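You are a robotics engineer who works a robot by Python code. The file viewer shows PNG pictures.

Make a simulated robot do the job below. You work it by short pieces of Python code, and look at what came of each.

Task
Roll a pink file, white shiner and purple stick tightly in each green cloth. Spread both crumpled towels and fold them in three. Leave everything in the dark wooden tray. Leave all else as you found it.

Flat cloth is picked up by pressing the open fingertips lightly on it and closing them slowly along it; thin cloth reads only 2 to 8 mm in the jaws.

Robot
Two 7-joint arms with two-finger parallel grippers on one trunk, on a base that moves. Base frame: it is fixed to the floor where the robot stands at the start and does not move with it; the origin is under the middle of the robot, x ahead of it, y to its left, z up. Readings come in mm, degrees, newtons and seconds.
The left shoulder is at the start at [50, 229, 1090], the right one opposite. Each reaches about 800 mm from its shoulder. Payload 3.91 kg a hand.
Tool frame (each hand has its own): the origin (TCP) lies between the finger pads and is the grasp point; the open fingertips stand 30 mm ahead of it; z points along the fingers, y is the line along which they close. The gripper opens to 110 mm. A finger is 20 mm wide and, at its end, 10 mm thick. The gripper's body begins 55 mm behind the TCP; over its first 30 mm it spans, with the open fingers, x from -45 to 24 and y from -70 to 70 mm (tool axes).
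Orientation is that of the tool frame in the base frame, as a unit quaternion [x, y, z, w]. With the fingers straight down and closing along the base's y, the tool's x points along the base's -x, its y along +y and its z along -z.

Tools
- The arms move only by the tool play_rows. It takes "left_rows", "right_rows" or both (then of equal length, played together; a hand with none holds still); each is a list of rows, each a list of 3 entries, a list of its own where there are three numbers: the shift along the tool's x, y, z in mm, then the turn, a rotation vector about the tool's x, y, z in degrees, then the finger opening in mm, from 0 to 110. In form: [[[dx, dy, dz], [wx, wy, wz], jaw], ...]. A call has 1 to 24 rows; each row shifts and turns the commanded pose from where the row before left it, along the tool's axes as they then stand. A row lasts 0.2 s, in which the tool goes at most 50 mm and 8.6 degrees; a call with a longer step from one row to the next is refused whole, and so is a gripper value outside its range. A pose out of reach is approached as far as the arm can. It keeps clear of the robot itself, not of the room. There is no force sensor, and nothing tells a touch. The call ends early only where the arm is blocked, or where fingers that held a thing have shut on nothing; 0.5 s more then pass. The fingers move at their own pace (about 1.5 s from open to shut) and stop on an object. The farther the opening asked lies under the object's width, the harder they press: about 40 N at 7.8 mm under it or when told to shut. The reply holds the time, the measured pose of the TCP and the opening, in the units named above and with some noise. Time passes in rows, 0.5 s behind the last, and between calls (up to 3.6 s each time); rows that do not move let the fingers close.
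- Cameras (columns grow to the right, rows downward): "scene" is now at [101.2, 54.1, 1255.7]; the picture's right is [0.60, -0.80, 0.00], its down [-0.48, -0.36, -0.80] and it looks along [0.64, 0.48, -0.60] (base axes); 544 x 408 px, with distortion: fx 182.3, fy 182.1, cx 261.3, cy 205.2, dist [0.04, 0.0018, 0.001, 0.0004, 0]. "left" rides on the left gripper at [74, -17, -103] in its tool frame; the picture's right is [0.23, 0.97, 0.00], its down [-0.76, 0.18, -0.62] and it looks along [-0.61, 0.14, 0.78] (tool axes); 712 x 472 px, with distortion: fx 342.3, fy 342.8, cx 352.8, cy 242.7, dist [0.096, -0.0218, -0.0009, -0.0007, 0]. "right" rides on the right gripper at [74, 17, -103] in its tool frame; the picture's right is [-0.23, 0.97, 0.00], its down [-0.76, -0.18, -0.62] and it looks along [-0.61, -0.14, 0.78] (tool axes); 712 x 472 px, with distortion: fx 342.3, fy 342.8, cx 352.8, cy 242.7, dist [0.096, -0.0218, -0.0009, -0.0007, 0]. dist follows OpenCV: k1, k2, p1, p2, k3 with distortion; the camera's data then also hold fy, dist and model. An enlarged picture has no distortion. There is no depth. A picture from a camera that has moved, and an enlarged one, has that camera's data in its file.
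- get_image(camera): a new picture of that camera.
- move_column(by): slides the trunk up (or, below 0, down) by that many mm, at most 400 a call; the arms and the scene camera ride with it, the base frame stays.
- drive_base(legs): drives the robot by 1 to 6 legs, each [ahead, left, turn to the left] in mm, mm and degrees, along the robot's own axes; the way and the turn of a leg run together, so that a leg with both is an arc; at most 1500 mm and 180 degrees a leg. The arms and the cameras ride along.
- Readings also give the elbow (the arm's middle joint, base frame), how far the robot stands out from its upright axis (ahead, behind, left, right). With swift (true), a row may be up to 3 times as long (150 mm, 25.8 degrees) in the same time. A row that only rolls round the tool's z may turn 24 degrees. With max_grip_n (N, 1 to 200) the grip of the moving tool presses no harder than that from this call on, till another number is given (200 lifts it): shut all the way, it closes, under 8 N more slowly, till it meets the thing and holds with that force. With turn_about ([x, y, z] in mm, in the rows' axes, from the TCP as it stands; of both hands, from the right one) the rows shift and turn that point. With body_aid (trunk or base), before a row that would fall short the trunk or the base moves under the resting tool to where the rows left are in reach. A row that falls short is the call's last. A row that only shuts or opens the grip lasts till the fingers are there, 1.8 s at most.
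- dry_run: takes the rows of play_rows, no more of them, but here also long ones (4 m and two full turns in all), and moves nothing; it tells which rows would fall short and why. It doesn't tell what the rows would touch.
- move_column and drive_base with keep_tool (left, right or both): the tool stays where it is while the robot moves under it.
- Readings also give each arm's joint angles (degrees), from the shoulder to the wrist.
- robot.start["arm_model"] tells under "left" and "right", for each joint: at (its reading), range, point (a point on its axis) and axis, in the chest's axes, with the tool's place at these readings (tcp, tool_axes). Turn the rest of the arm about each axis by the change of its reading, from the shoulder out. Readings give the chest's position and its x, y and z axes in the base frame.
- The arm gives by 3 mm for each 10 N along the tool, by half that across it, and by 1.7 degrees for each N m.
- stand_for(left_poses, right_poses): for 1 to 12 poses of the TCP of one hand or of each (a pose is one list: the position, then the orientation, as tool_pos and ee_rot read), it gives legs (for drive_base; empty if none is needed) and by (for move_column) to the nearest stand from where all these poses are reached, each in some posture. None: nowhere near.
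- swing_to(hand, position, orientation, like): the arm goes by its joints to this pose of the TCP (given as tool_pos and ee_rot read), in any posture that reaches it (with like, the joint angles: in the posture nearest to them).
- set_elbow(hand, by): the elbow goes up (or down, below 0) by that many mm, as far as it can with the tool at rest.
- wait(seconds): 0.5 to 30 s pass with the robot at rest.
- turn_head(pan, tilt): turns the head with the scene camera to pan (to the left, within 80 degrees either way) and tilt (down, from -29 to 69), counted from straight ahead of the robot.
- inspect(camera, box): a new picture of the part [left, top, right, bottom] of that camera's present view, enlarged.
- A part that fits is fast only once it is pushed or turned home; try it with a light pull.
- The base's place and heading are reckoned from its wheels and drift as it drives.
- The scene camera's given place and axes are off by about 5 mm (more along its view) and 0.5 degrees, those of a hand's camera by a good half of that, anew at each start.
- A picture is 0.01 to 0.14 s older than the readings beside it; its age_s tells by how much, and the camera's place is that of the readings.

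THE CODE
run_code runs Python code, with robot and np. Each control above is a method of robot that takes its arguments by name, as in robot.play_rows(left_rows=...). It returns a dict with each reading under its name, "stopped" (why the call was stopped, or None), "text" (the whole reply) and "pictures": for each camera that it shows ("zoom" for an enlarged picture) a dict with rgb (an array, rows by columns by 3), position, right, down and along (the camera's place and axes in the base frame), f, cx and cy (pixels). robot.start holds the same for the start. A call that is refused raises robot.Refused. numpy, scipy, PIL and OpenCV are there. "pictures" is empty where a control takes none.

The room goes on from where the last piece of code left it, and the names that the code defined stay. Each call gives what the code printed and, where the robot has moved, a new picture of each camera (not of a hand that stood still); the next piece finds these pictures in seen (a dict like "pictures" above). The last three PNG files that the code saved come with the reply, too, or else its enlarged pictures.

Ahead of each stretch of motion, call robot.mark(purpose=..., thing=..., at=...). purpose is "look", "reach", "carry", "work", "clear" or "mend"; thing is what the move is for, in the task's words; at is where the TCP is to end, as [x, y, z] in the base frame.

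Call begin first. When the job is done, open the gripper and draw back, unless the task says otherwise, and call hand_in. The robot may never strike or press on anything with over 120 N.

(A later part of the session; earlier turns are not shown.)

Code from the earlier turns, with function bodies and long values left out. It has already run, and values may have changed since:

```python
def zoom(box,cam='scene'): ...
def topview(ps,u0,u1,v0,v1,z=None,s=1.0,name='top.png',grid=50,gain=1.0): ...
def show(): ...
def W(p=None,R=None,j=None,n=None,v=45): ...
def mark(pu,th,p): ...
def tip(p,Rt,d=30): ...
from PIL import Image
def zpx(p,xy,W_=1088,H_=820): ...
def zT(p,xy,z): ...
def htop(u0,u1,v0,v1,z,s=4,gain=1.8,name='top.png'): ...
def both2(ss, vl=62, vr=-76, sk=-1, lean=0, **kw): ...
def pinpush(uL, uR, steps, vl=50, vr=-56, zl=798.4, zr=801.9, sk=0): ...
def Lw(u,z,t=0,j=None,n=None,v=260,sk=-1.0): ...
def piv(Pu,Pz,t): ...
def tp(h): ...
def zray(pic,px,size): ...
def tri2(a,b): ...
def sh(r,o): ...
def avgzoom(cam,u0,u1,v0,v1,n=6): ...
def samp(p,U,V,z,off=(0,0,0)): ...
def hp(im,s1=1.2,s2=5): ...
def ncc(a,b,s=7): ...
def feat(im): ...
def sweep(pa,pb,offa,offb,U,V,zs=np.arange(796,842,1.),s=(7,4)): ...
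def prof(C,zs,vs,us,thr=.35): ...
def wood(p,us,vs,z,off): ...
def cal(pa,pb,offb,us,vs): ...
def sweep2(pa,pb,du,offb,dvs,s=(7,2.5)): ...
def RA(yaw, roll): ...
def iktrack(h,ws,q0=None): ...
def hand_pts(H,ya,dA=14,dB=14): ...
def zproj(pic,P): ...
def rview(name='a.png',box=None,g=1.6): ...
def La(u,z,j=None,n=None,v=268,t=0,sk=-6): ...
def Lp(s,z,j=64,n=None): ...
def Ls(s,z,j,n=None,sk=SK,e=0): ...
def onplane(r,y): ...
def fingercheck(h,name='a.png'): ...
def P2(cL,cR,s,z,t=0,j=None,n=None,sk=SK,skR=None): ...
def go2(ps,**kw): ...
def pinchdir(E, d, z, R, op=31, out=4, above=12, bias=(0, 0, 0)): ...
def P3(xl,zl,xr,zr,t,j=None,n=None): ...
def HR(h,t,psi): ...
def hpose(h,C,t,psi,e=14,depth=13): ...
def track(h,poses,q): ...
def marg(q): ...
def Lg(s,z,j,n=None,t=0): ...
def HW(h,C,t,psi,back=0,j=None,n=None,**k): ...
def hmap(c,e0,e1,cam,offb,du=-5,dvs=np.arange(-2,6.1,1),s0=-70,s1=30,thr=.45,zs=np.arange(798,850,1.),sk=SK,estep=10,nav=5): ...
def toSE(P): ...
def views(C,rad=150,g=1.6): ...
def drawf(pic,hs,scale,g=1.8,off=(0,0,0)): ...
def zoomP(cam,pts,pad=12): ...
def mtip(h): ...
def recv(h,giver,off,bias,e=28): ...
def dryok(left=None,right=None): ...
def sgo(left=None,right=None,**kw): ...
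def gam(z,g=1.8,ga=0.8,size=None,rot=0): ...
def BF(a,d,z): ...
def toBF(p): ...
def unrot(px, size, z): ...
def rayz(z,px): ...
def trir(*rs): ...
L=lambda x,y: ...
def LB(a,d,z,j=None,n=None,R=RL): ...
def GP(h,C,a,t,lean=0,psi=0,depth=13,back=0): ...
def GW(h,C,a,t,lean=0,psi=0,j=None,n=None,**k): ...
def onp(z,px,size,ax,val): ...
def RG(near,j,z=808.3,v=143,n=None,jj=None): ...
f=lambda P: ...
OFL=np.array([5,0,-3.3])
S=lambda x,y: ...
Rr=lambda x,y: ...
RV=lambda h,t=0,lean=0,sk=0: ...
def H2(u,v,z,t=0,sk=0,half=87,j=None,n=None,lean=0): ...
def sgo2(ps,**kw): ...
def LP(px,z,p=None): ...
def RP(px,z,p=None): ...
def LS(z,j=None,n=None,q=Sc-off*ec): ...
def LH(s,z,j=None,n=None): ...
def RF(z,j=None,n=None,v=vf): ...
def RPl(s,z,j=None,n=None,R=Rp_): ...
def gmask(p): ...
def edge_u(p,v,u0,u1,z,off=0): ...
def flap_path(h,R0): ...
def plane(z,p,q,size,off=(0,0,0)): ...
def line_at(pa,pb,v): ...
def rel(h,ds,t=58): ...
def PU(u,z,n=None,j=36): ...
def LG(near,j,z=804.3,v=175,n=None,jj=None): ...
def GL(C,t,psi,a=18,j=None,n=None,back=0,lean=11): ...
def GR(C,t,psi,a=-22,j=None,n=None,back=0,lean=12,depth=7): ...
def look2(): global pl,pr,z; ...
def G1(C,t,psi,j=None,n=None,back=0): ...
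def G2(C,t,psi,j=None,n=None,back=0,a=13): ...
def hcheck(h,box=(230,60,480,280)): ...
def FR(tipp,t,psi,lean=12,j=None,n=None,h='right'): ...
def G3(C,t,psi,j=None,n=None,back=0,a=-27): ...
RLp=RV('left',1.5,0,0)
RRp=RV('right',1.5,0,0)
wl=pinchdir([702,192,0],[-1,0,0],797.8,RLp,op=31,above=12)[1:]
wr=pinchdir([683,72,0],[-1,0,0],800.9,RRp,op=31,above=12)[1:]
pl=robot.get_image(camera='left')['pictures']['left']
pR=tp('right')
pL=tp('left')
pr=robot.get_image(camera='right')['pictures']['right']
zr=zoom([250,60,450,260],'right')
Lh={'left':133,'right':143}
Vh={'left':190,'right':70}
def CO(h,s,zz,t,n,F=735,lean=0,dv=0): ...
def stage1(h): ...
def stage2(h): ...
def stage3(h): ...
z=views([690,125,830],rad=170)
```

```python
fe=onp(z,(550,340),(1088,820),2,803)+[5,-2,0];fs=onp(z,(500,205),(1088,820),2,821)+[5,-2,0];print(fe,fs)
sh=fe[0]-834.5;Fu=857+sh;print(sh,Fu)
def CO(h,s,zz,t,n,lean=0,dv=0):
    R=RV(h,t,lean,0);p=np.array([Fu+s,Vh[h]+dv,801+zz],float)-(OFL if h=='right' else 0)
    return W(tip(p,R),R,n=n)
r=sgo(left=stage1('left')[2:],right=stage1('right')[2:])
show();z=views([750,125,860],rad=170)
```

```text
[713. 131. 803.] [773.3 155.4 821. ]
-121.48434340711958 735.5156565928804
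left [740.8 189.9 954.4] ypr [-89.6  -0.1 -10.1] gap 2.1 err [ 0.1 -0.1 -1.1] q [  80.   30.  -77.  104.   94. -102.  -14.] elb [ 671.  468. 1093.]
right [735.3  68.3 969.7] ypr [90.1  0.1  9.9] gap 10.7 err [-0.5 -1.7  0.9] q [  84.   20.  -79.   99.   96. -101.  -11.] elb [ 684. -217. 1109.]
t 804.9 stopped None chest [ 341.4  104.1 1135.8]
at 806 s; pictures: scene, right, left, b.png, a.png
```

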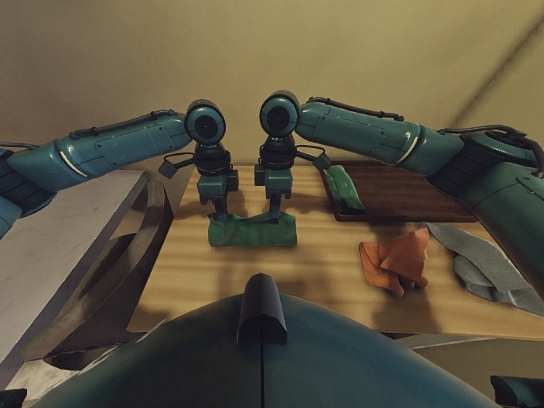

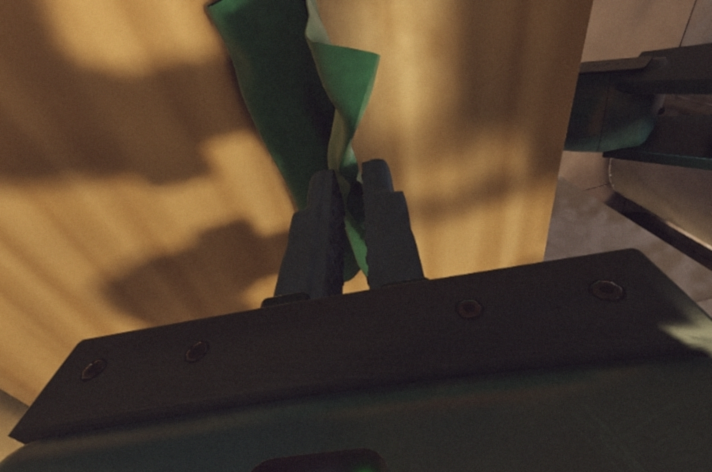

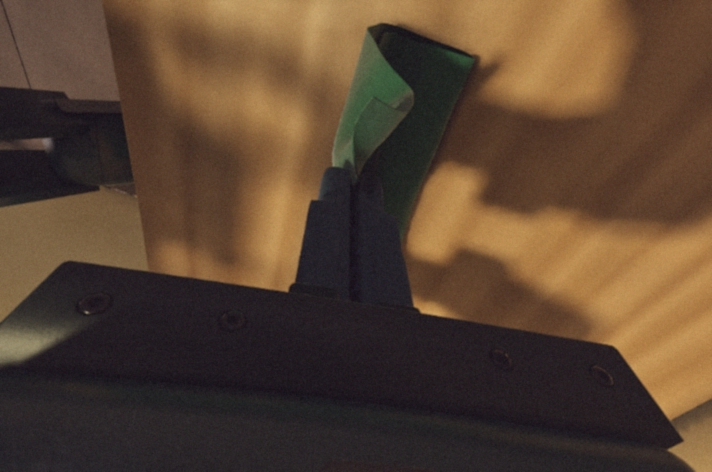

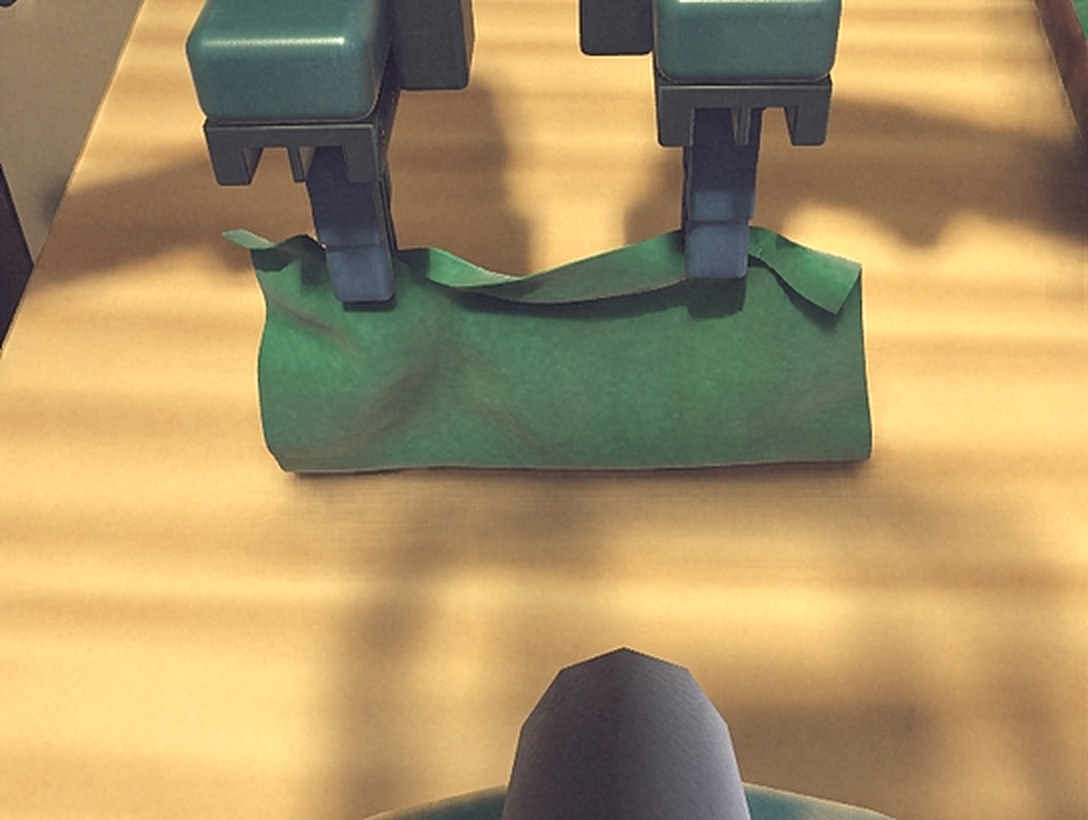

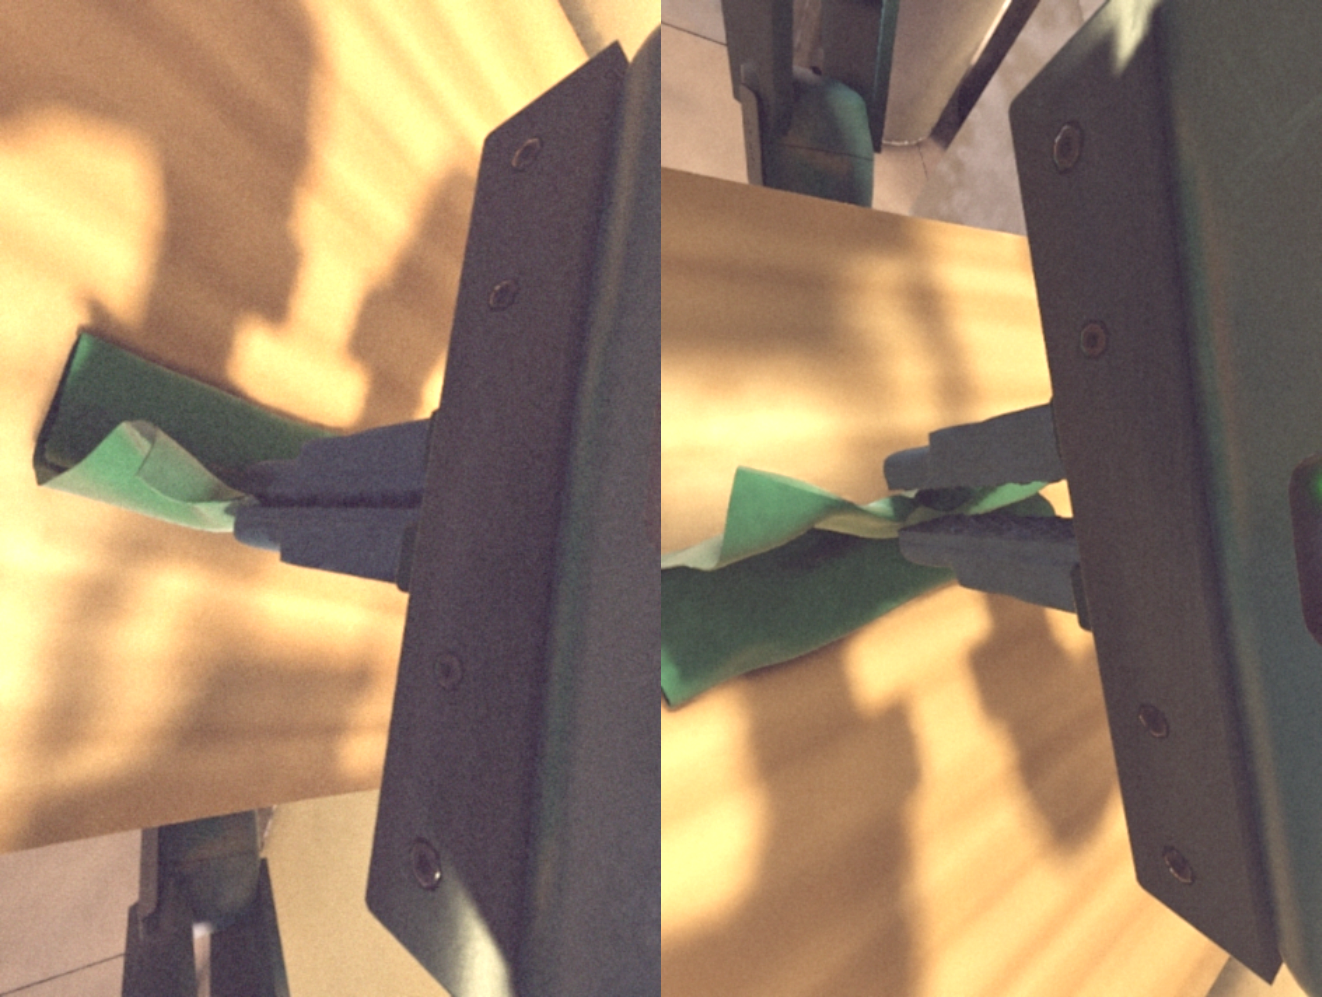

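```python
pl=robot.get_image(camera='left')['pictures']['left'];pr=robot.get_image(camera='right')['pictures']['right']
print('near',onp(z,(560,468),(1088,820),2,804)+[5,-2,0])
print('far L',[LP(p,810) for p in [(476,57),(440,140),(410,222)]],'far R',[RP(p,813)+OFL for p in [(207,6),(245,100),(290,198)]])
r=sgo(left=stage2('left'),right=stage2('right'))
show();z=views([780,120,840],rad=160)
print('near',[(onp(z,(x,470),(1088,820),2,804)+[5,-2,0]).round() for x in (300,550,800)])
```

```text
near [727.9 125.8 804. ]
far L [array([784.2, 237.7, 810. ]), array([783.6, 185.7, 810. ]), array([786.7, 114.6, 810. ])] far R [array([784.8,  -1.9, 809.7]), array([785.7,  49.7, 809.7]), array([782.6, 129.8, 809.7])]
left [838.6 186.4 902. ] ypr [-90.   -0.3 -19.9] gap 2.1 err [-0.3  0.4 -1.4] q [  78.   17.  -80.   66.   92. -104.  -39.] elb [ 692.  399. 1078.]
right [841.8  64.1 912.9] ypr [90.   0.  19.6] gap 10.7 err [-0.8 -1.9  1.2] q [  81.    8.  -83.   58.   95. -103.  -39.] elb [ 695. -151. 1092.]
t 807.5 stopped None chest [ 341.1  104.1 1137. ]
near [array([755., 217., 804.]), array([754., 123., 804.]), array([752.,  28., 804.])]
at 807 s; pictures: scene, right, left, b.png, a.png
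```

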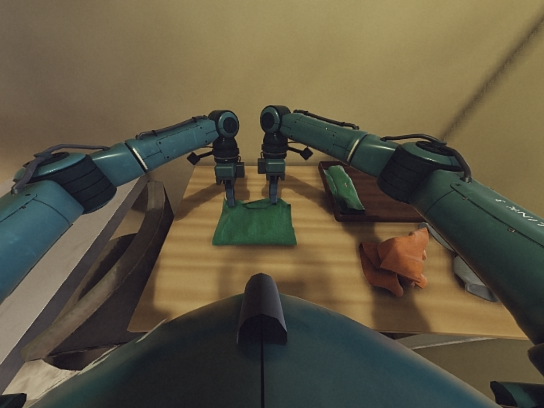

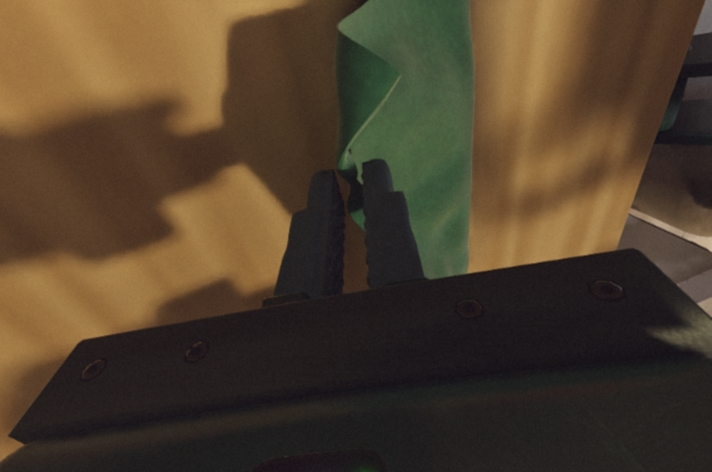

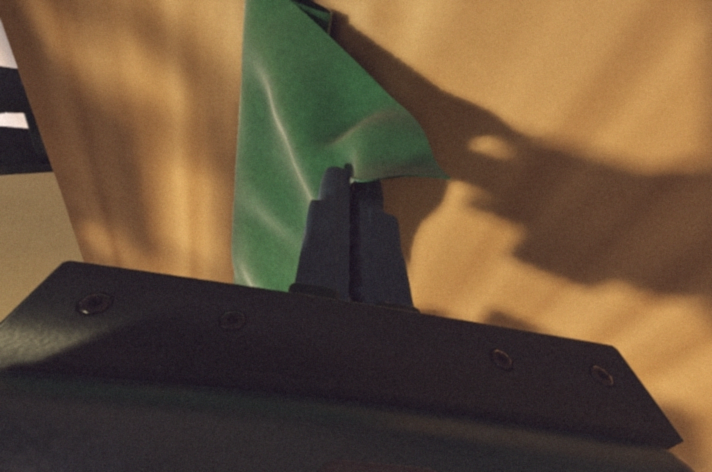

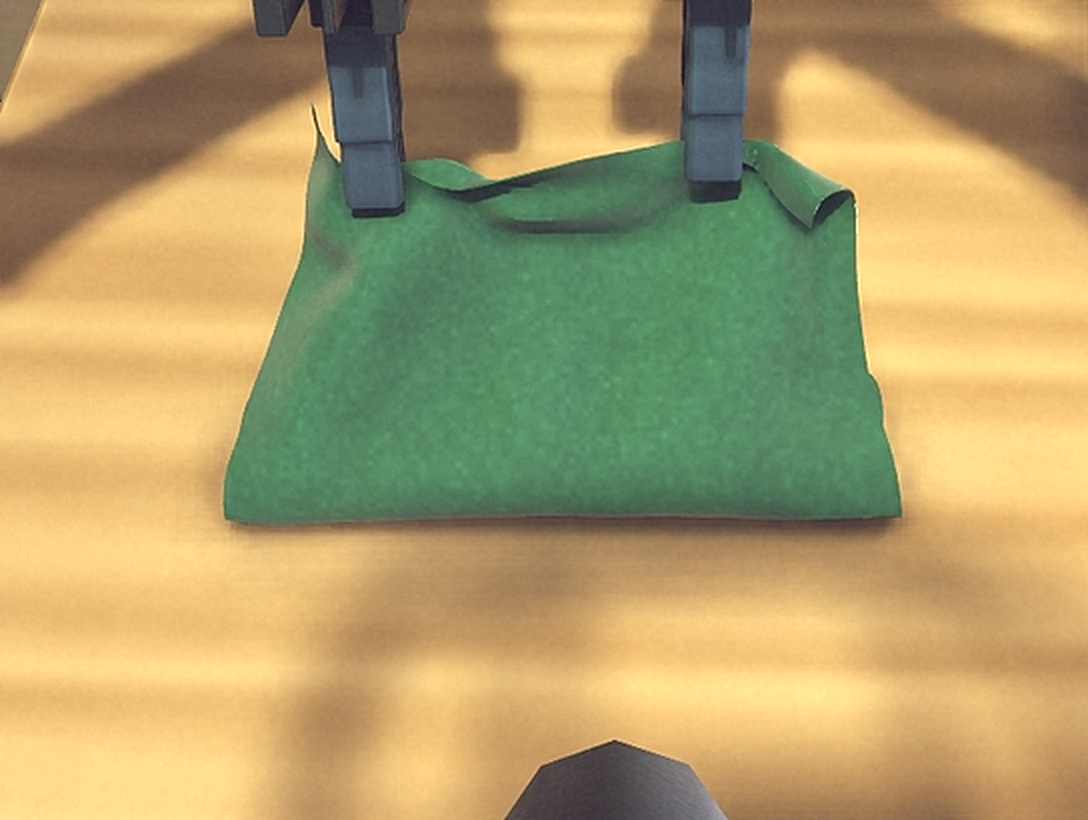

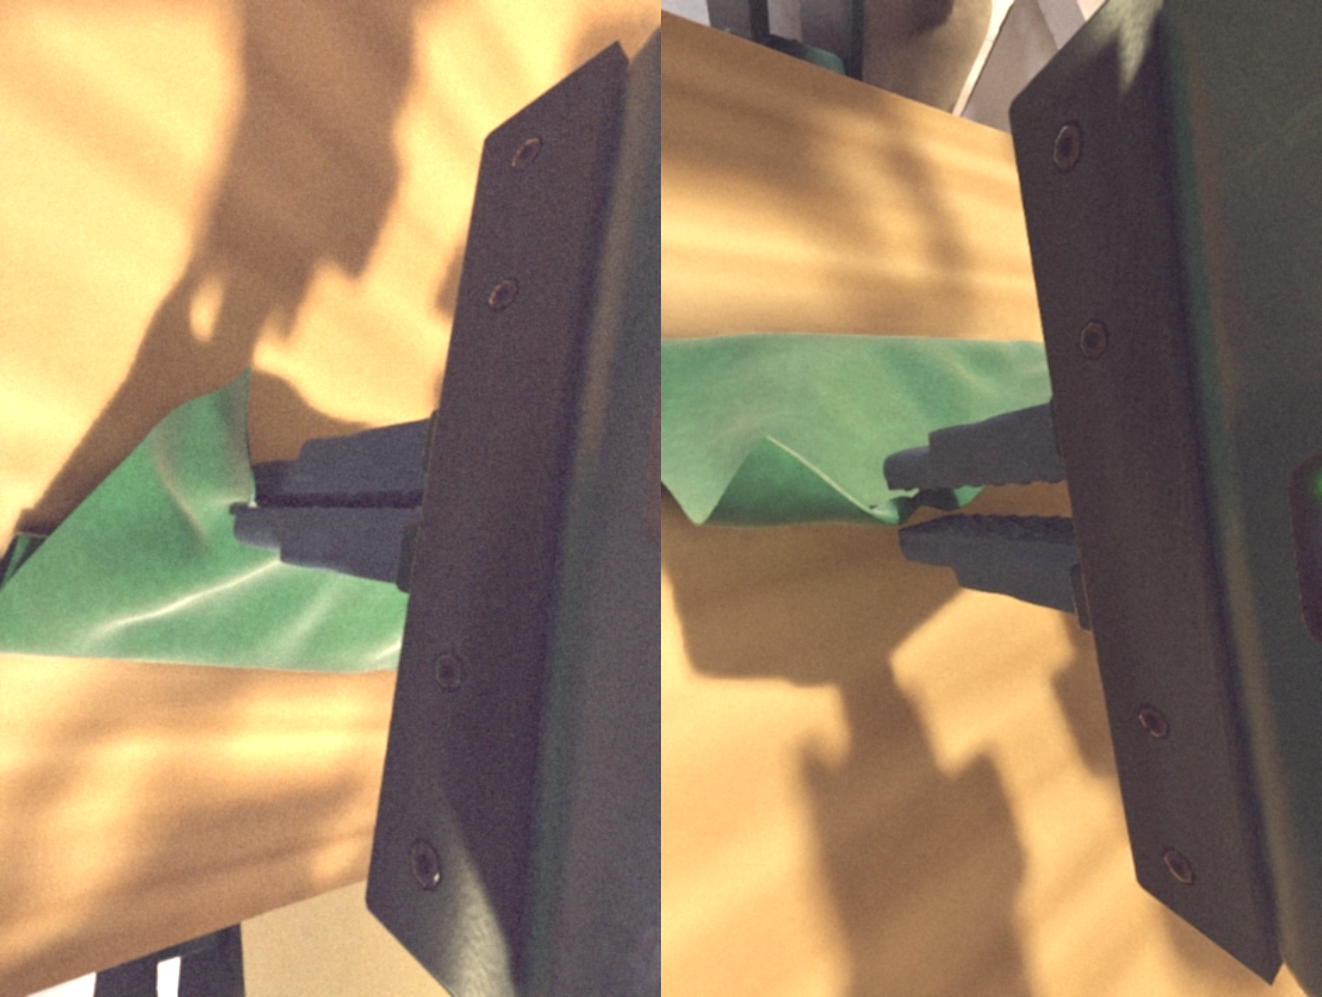

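```python
pl=robot.get_image(camera='left')['pictures']['left'];pr=robot.get_image(camera='right')['pictures']['right']
print('near',[(onp(z,p,(1088,820),2,805)+[5,-2,0]).round() for p in [(260,523),(560,516),(860,517)]])
for zz in (810,820): print(zz,[LP(p,zz) for p in [(244,10),(238,130),(233,260)]],[RP(p,zz+3.3)+OFL for p in [(470,10),(473,130),(469,265)]],LP((332,15),zz))
```

```text
near [array([732., 229., 805.]), array([733., 119., 805.]), array([732.,   8., 805.])]
810 [array([735.5, 227.2, 810. ]), array([732.5, 161.6, 810. ]), array([730.8,  44.7, 810. ])] [array([731.7,  27.9, 810. ]), array([729.3,  96.2, 810. ]), array([734.8, 221.6, 810. ])] [784.3 238.2 810. ]
820 [array([741.9, 228.9, 820. ]), array([739.1, 166.7, 820. ]), array([737.5,  55.9, 820. ])] [array([738.3,  26. , 820. ]), array([736.1,  91. , 820. ]), array([741.2, 210.1, 820. ])] [788.2 239.4 820. ]
at 807 s; pictures: none, as the robot has not moved
```

```python
mark('work','green cloth',stage3('left')[-1]['p'])
r=sgo(left=stage3('left'),right=stage3('right'))
def rel2(h):
    p=tp(h);R=RV(h,-27,0,0);zz=R[:,2]
    return [W(tip(p+[1,0,0],R),R,12,n=1),W(tip(p+[3,0,4],R),R,24,n=2),W(n=1),W(tip(p+[6,0,4]-22*zz,R),R,28,n=2)]
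mark('clear','green cloth',tp('left')+[20,0,60])
r=sgo(left=rel2('left'),right=rel2('right'))
Rl=RV('left',0,11,0)
r=sgo(left=[W(tip([820,178,870],RV('left',-12,5,0)),RV('left',-12,5,0),50,n=3),W(tip([770,150,875],Rl),Rl,66,n=3)],right=[FR([850,20,890],-22,-8,5,j=40,n=3),FR([830,-50,930],-20,-15,10,j=50,n=3)])
show();z=views([790,120,820],rad=160)
topview([z],690,920,-30,270,z=803,s=3,name='top.png',grid=20,gain=1.5)
```

```text
left [770.5 156.2 902.8] ypr [-89.9  10.8  -0.2] gap 66.3 err [ 0.5  0.5 -1.6] q [ 73.  31. -78. 105.  80. -86. -17.] elb [ 662.  471. 1061.]
right [838.4 -59.7 959. ] ypr [71.7  9.6 20.3] gap 49.7 err [-0.  -2.   1.2] q [  80.   34.  -75.   77.  102. -100.  -30.] elb [ 652. -287. 1097.]
t 812.3 stopped None chest [ 341.8  104.3 1136.1]
at 812 s; pictures: scene, right, left, b.png, a.png, top.png
```

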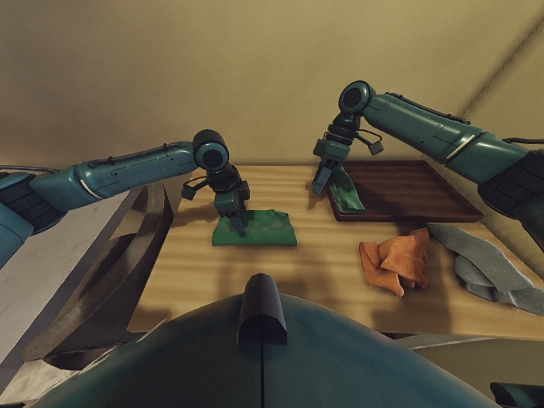

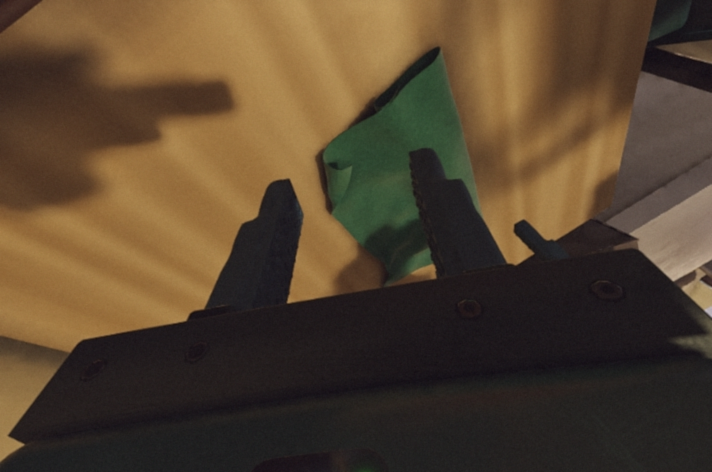

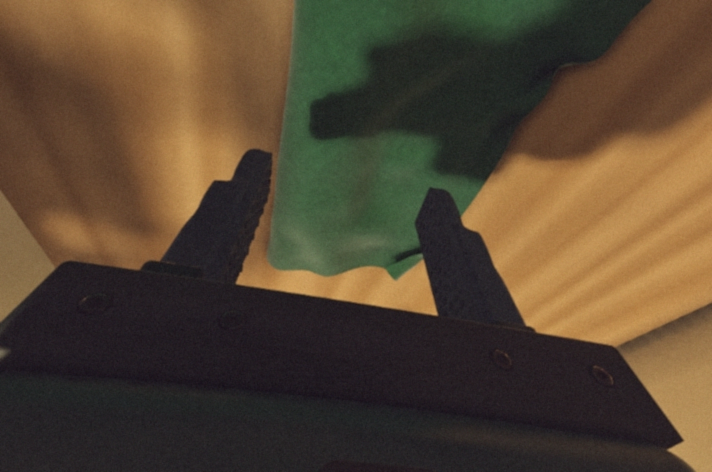

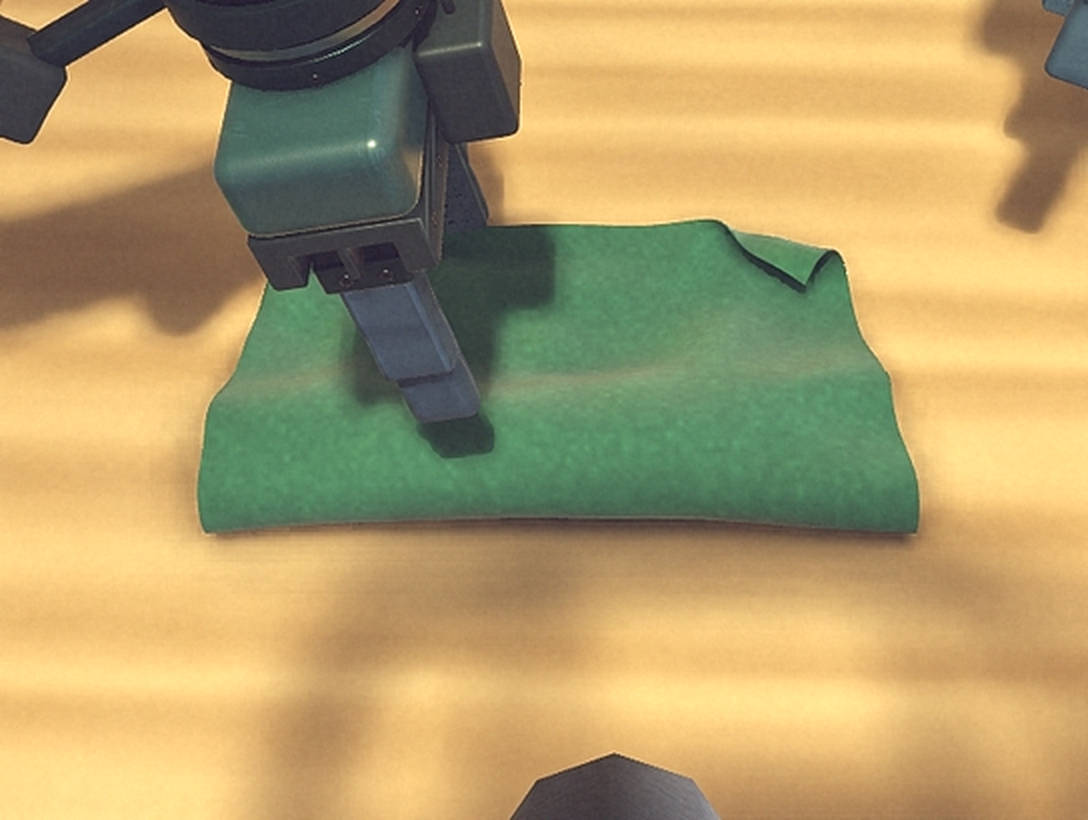

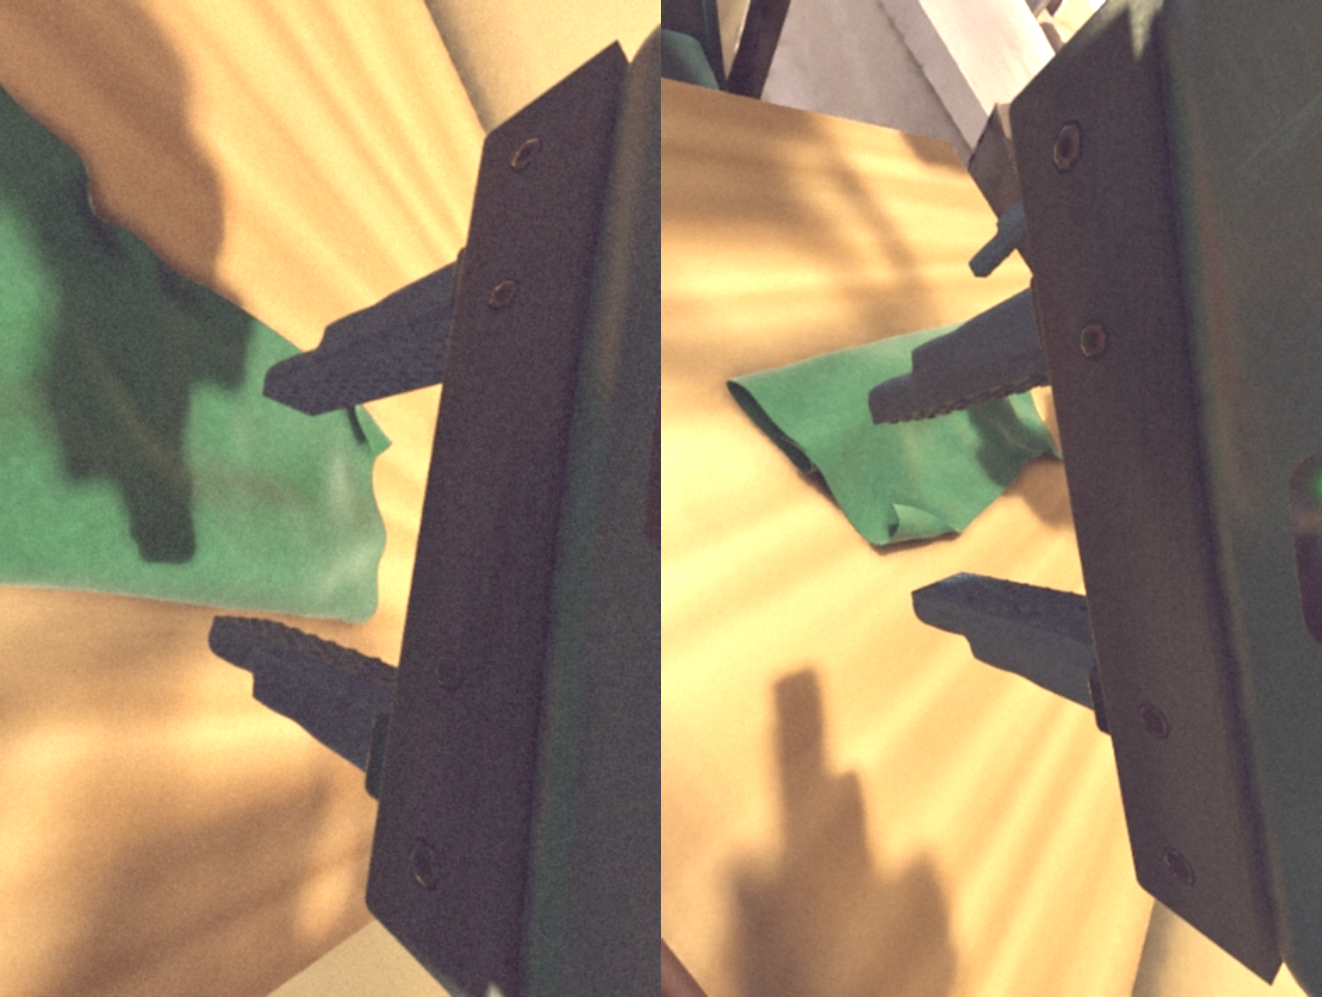

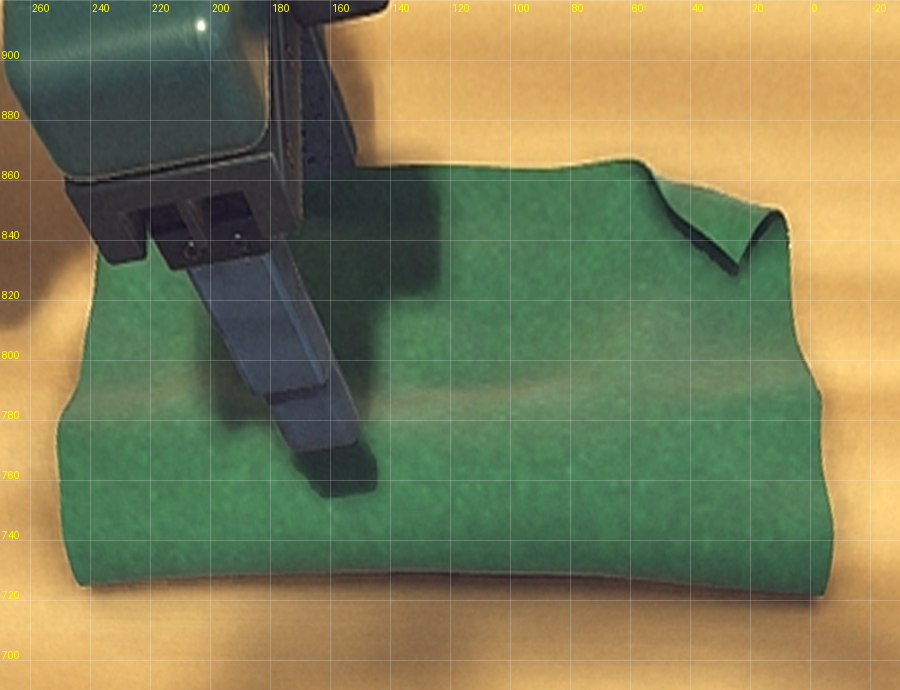

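```python
Rl=RV('left',0,11,0)
mark('reach','green cloth',[757,137,833])
wl=[W(tip([760,134,835],Rl),Rl,63,n=3),W(tip([759,131,815],Rl),Rl,60,n=2),W(tip([758.5,130,805.5],Rl),Rl,58,n=2),W(tip([756,130,805.5],Rl),Rl,48,n=2),W(tip([754.5,130,805.5],Rl),Rl,20,n=1),W(n=2)]
r=sgo(left=wl,max_grip_n=6)
show();z=views([780,120,820],rad=160)
```

```text
left [755.4 135.6 834.1] ypr [-90.1  10.9   0.2] gap 38.5 err [ 0.9 -0.1 -0.8] q [ 67.  28. -84. 103.  72. -79. -15.] elb [ 659.  456. 1029.]
right [838.2 -59.6 959.1] ypr [71.8  9.5 20.3] gap 49.7 err [-0.2 -2.   1.3] q [  80.   34.  -75.   77.  102. -100.  -30.] elb [ 652. -286. 1098.]
t 815.3 stopped None chest [ 341.5  104.2 1136.6]
at 816 s; pictures: scene, left, b.png, a.png
```

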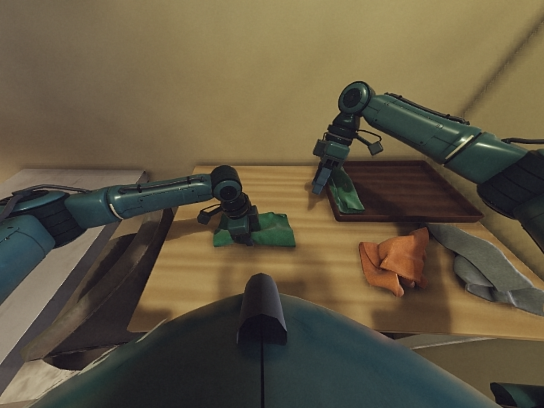

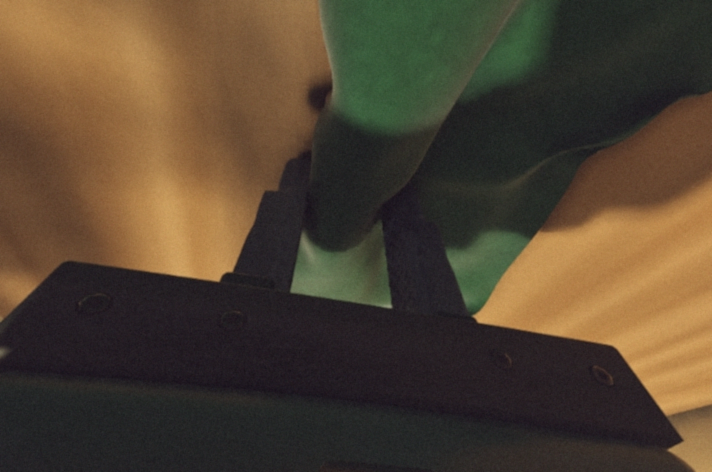

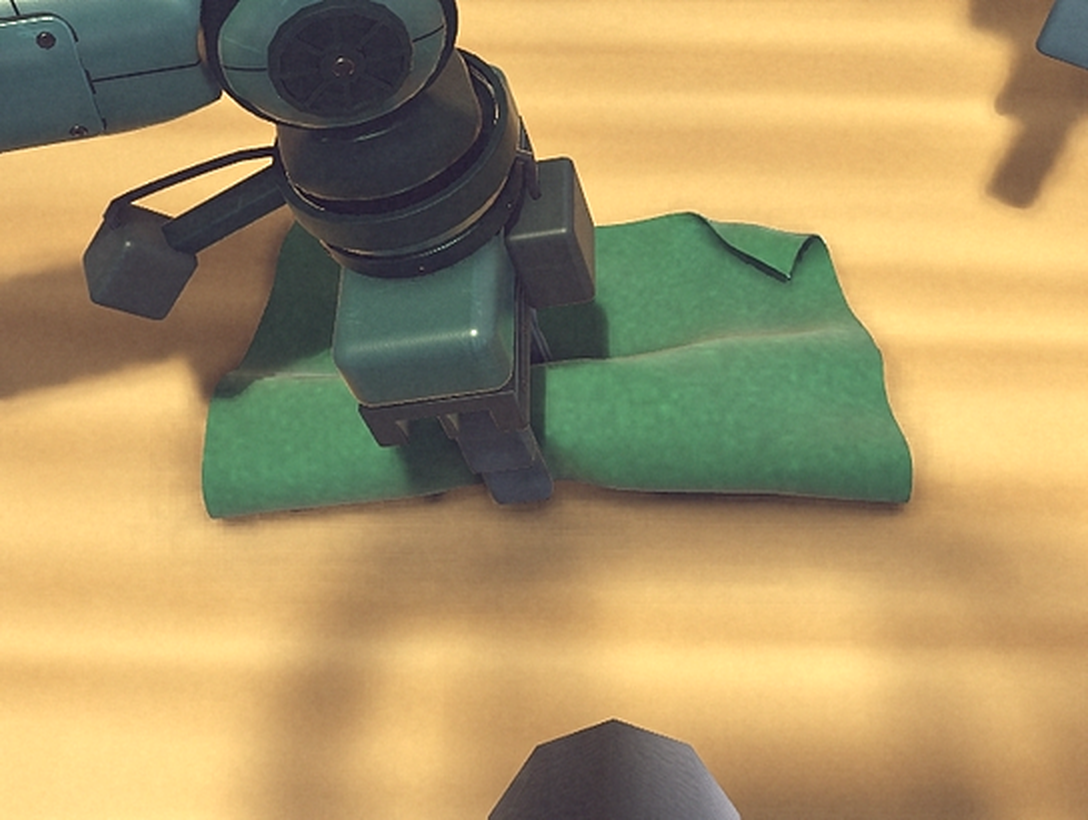

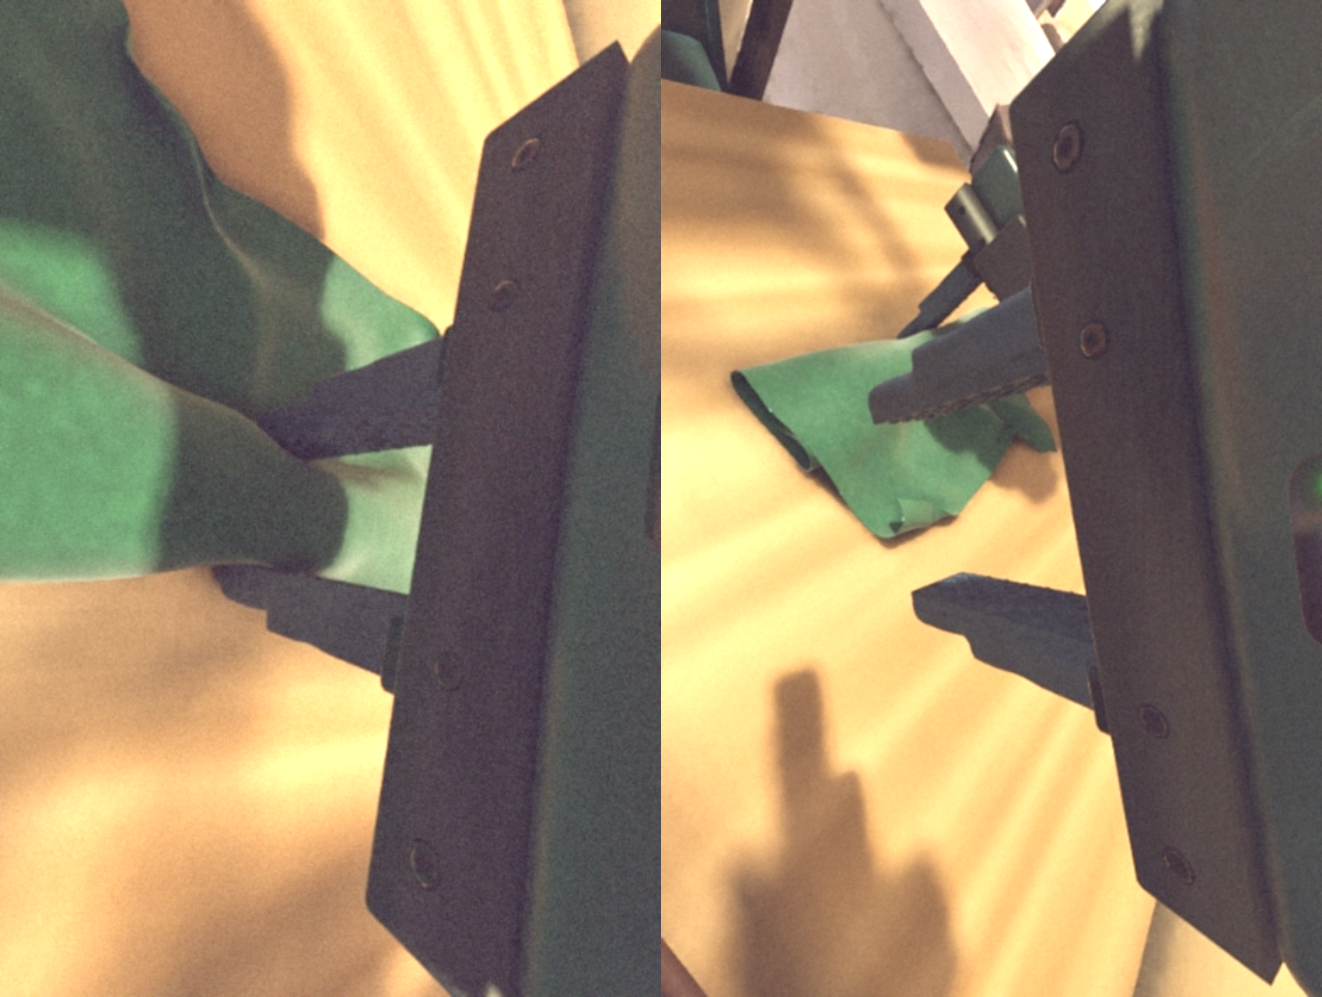

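```python
mark('work','green cloth',G2([780,110,905],10,-5)['p'])
r=sgo(left=[G2([765,117,835],0,0,n=2),G2([785,115,875],3,0,n=3),G2([790,110,915],10,-5,n=3)])
show();z=views([790,110,890],rad=160)
```

```text
left [788.6 127.8 934.2] ypr [-96.6  10.9  10. ] gap 34.8 err [ 0.8  0.3 -2.1] q [ 77.  27. -78. 105.  74. -85. -19.] elb [ 674.  452. 1077.]
right [838.2 -59.6 958.9] ypr [71.8  9.5 20.3] gap 49.7 err [-0.2 -1.9  1.1] q [  80.   34.  -75.   77.  102. -100.  -30.] elb [ 652. -286. 1098.]
t 818.3 stopped None chest [ 341.6  104.2 1136.6]
at 819 s; pictures: scene, left, b.png, a.png
```

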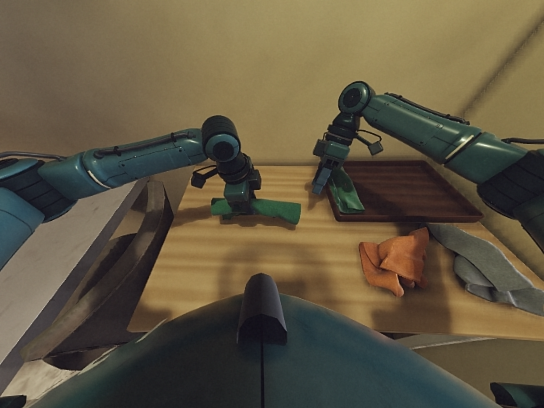

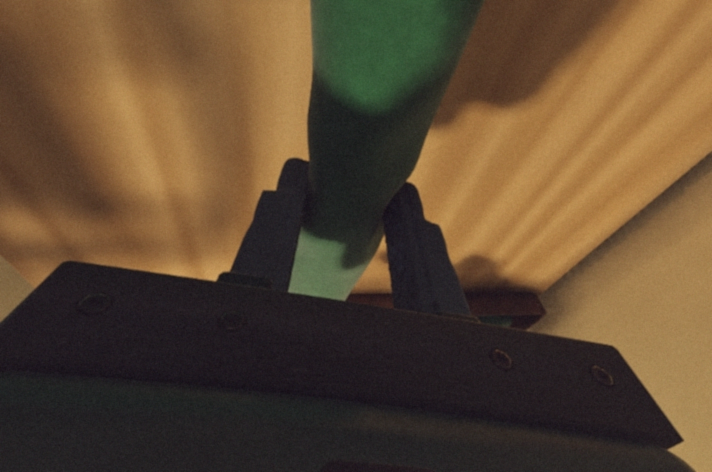

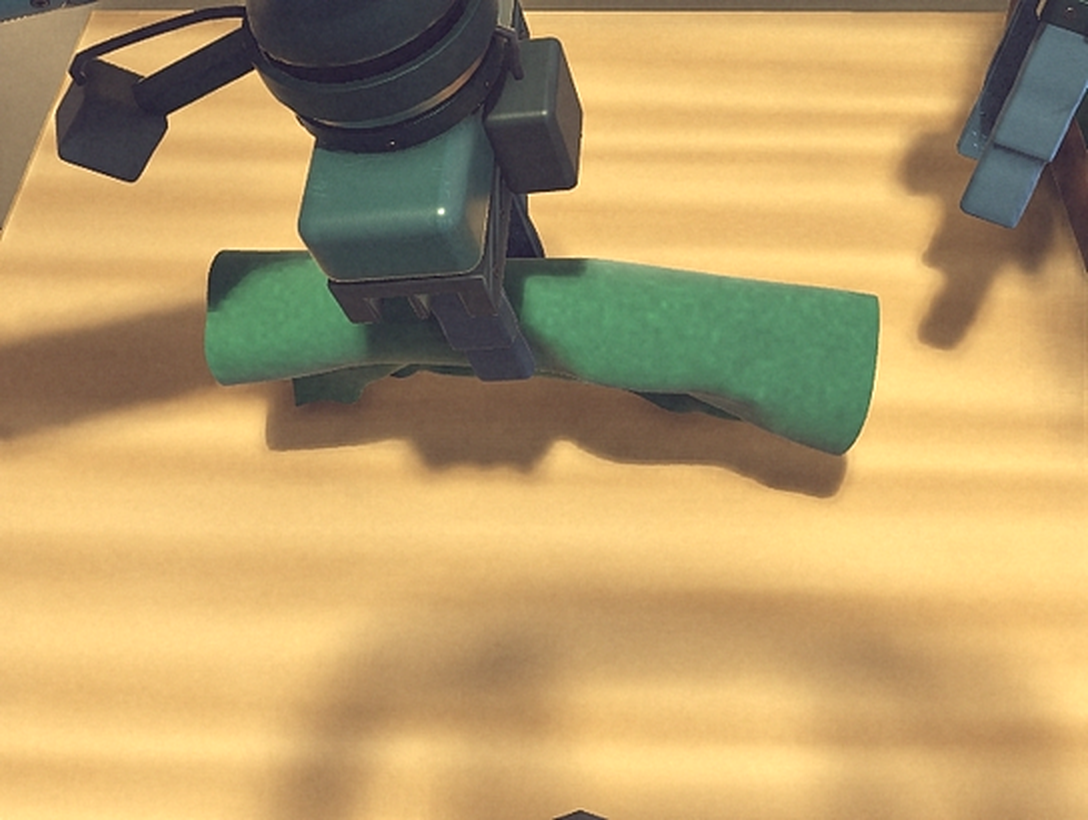

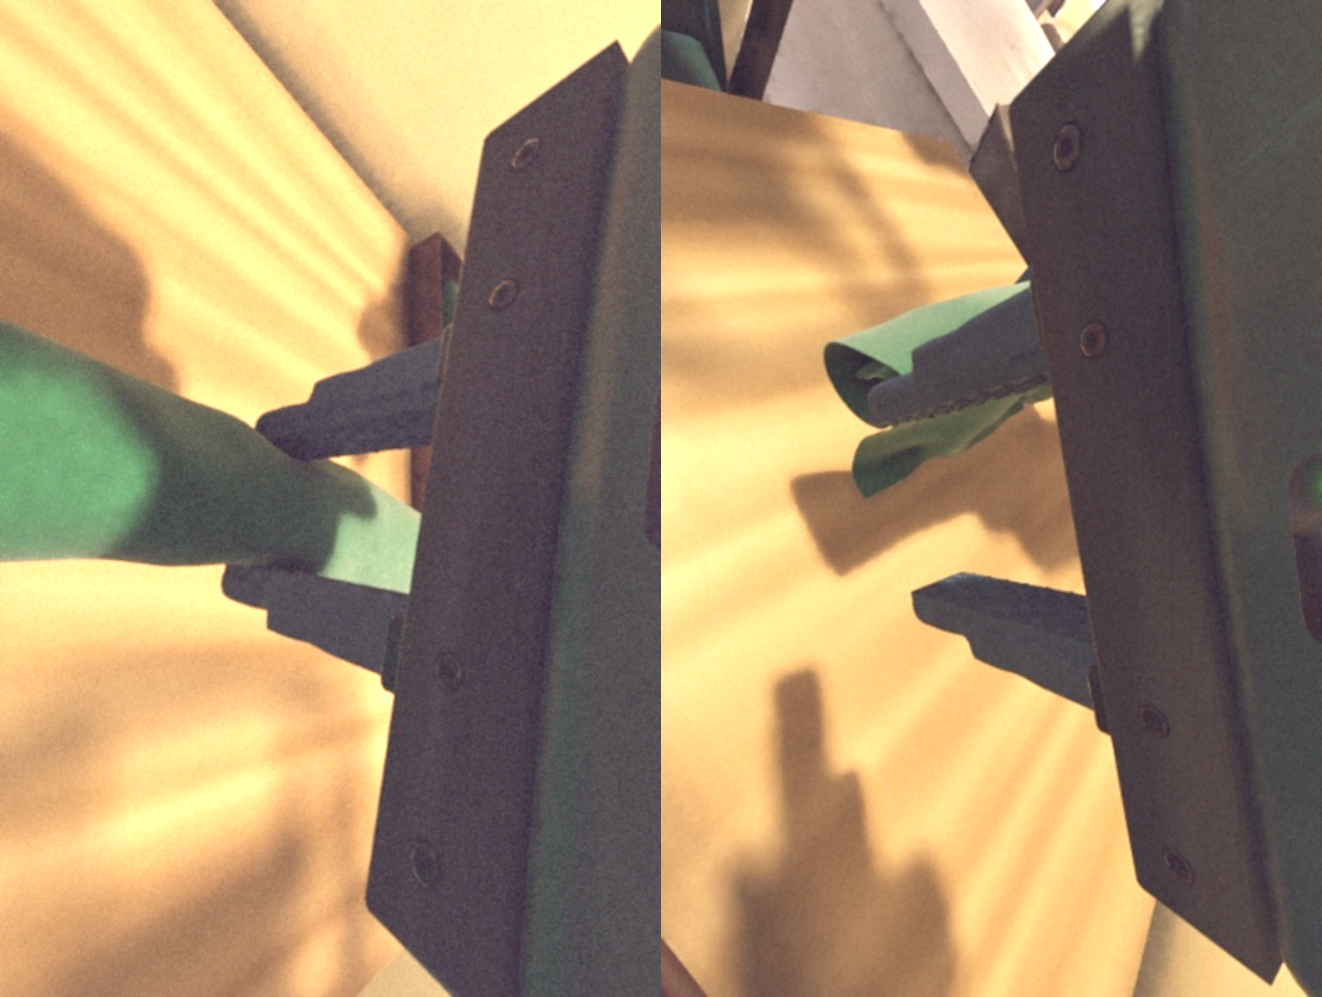

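```python
print(mtip('left'))
for px in [(297,405),(355,402),(440,374),(580,382),(680,412)]:
    print(px,[ (onp(z,px,(1088,820),0,uu-5)+[5,-2,0]).round() for uu in (797,807)])
zr=zoom([330,90,520,290],'right');gam(zr,2.0,0.8,size=(950,1000),rot=1).save('a.png')
pr=robot.get_image(camera='right')['pictures']['right']
```

```text
[793.1 121.6 905.2]
(297, 405) [array([797., 211., 851.]), array([807., 214., 838.])]
(355, 402) [array([797., 188., 853.]), array([807., 190., 840.])]
(440, 374) [array([797., 152., 870.]), array([807., 154., 858.])]
(580, 382) [array([797.,  97., 864.]), array([807.,  97., 851.])]
(680, 412) [array([797.,  57., 844.]), array([807.,  56., 831.])]
at 820 s; pictures: a.png
```

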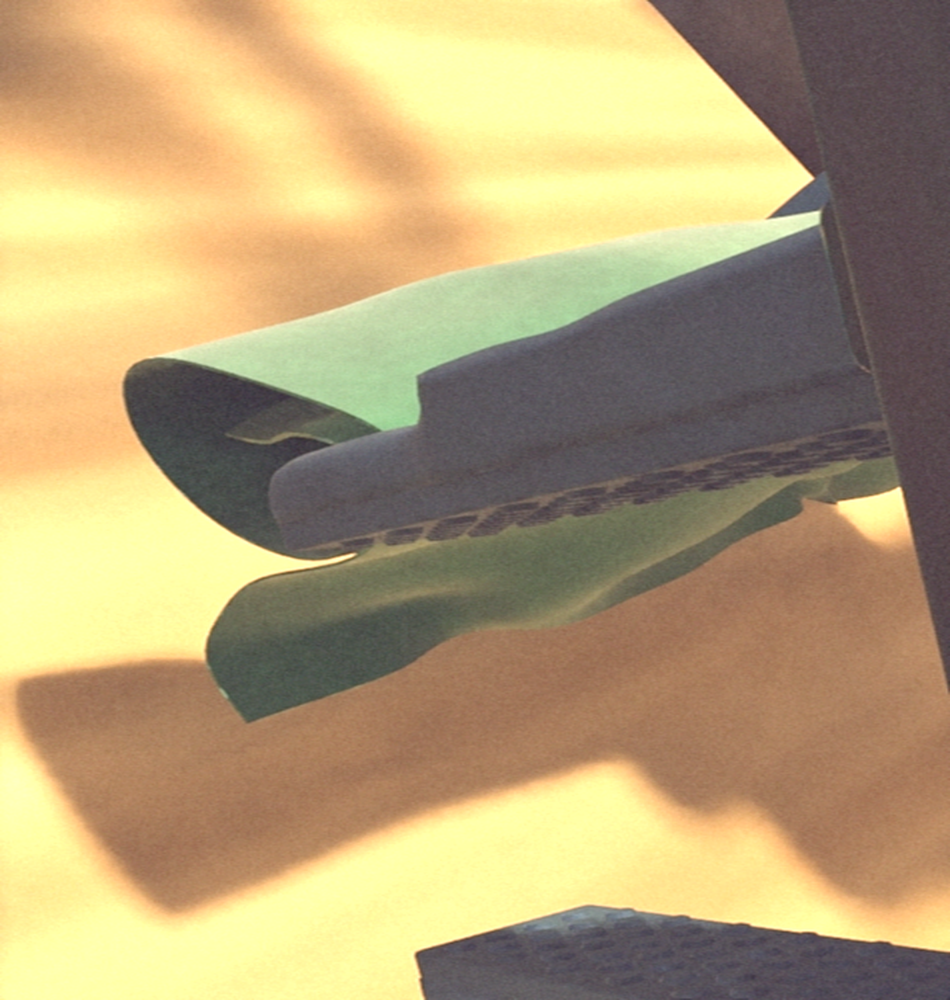

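```python
zs=zoom([310,155,380,222]);gam(zs,2.0,0.85,size=(1120,1072)).save('a.png')
topview([zs],800,1130,-300,-130,z=818,s=3.2,name='top.png',grid=20,gain=1.8)
```

```text
at 820 s; pictures: a.png, top.png
```

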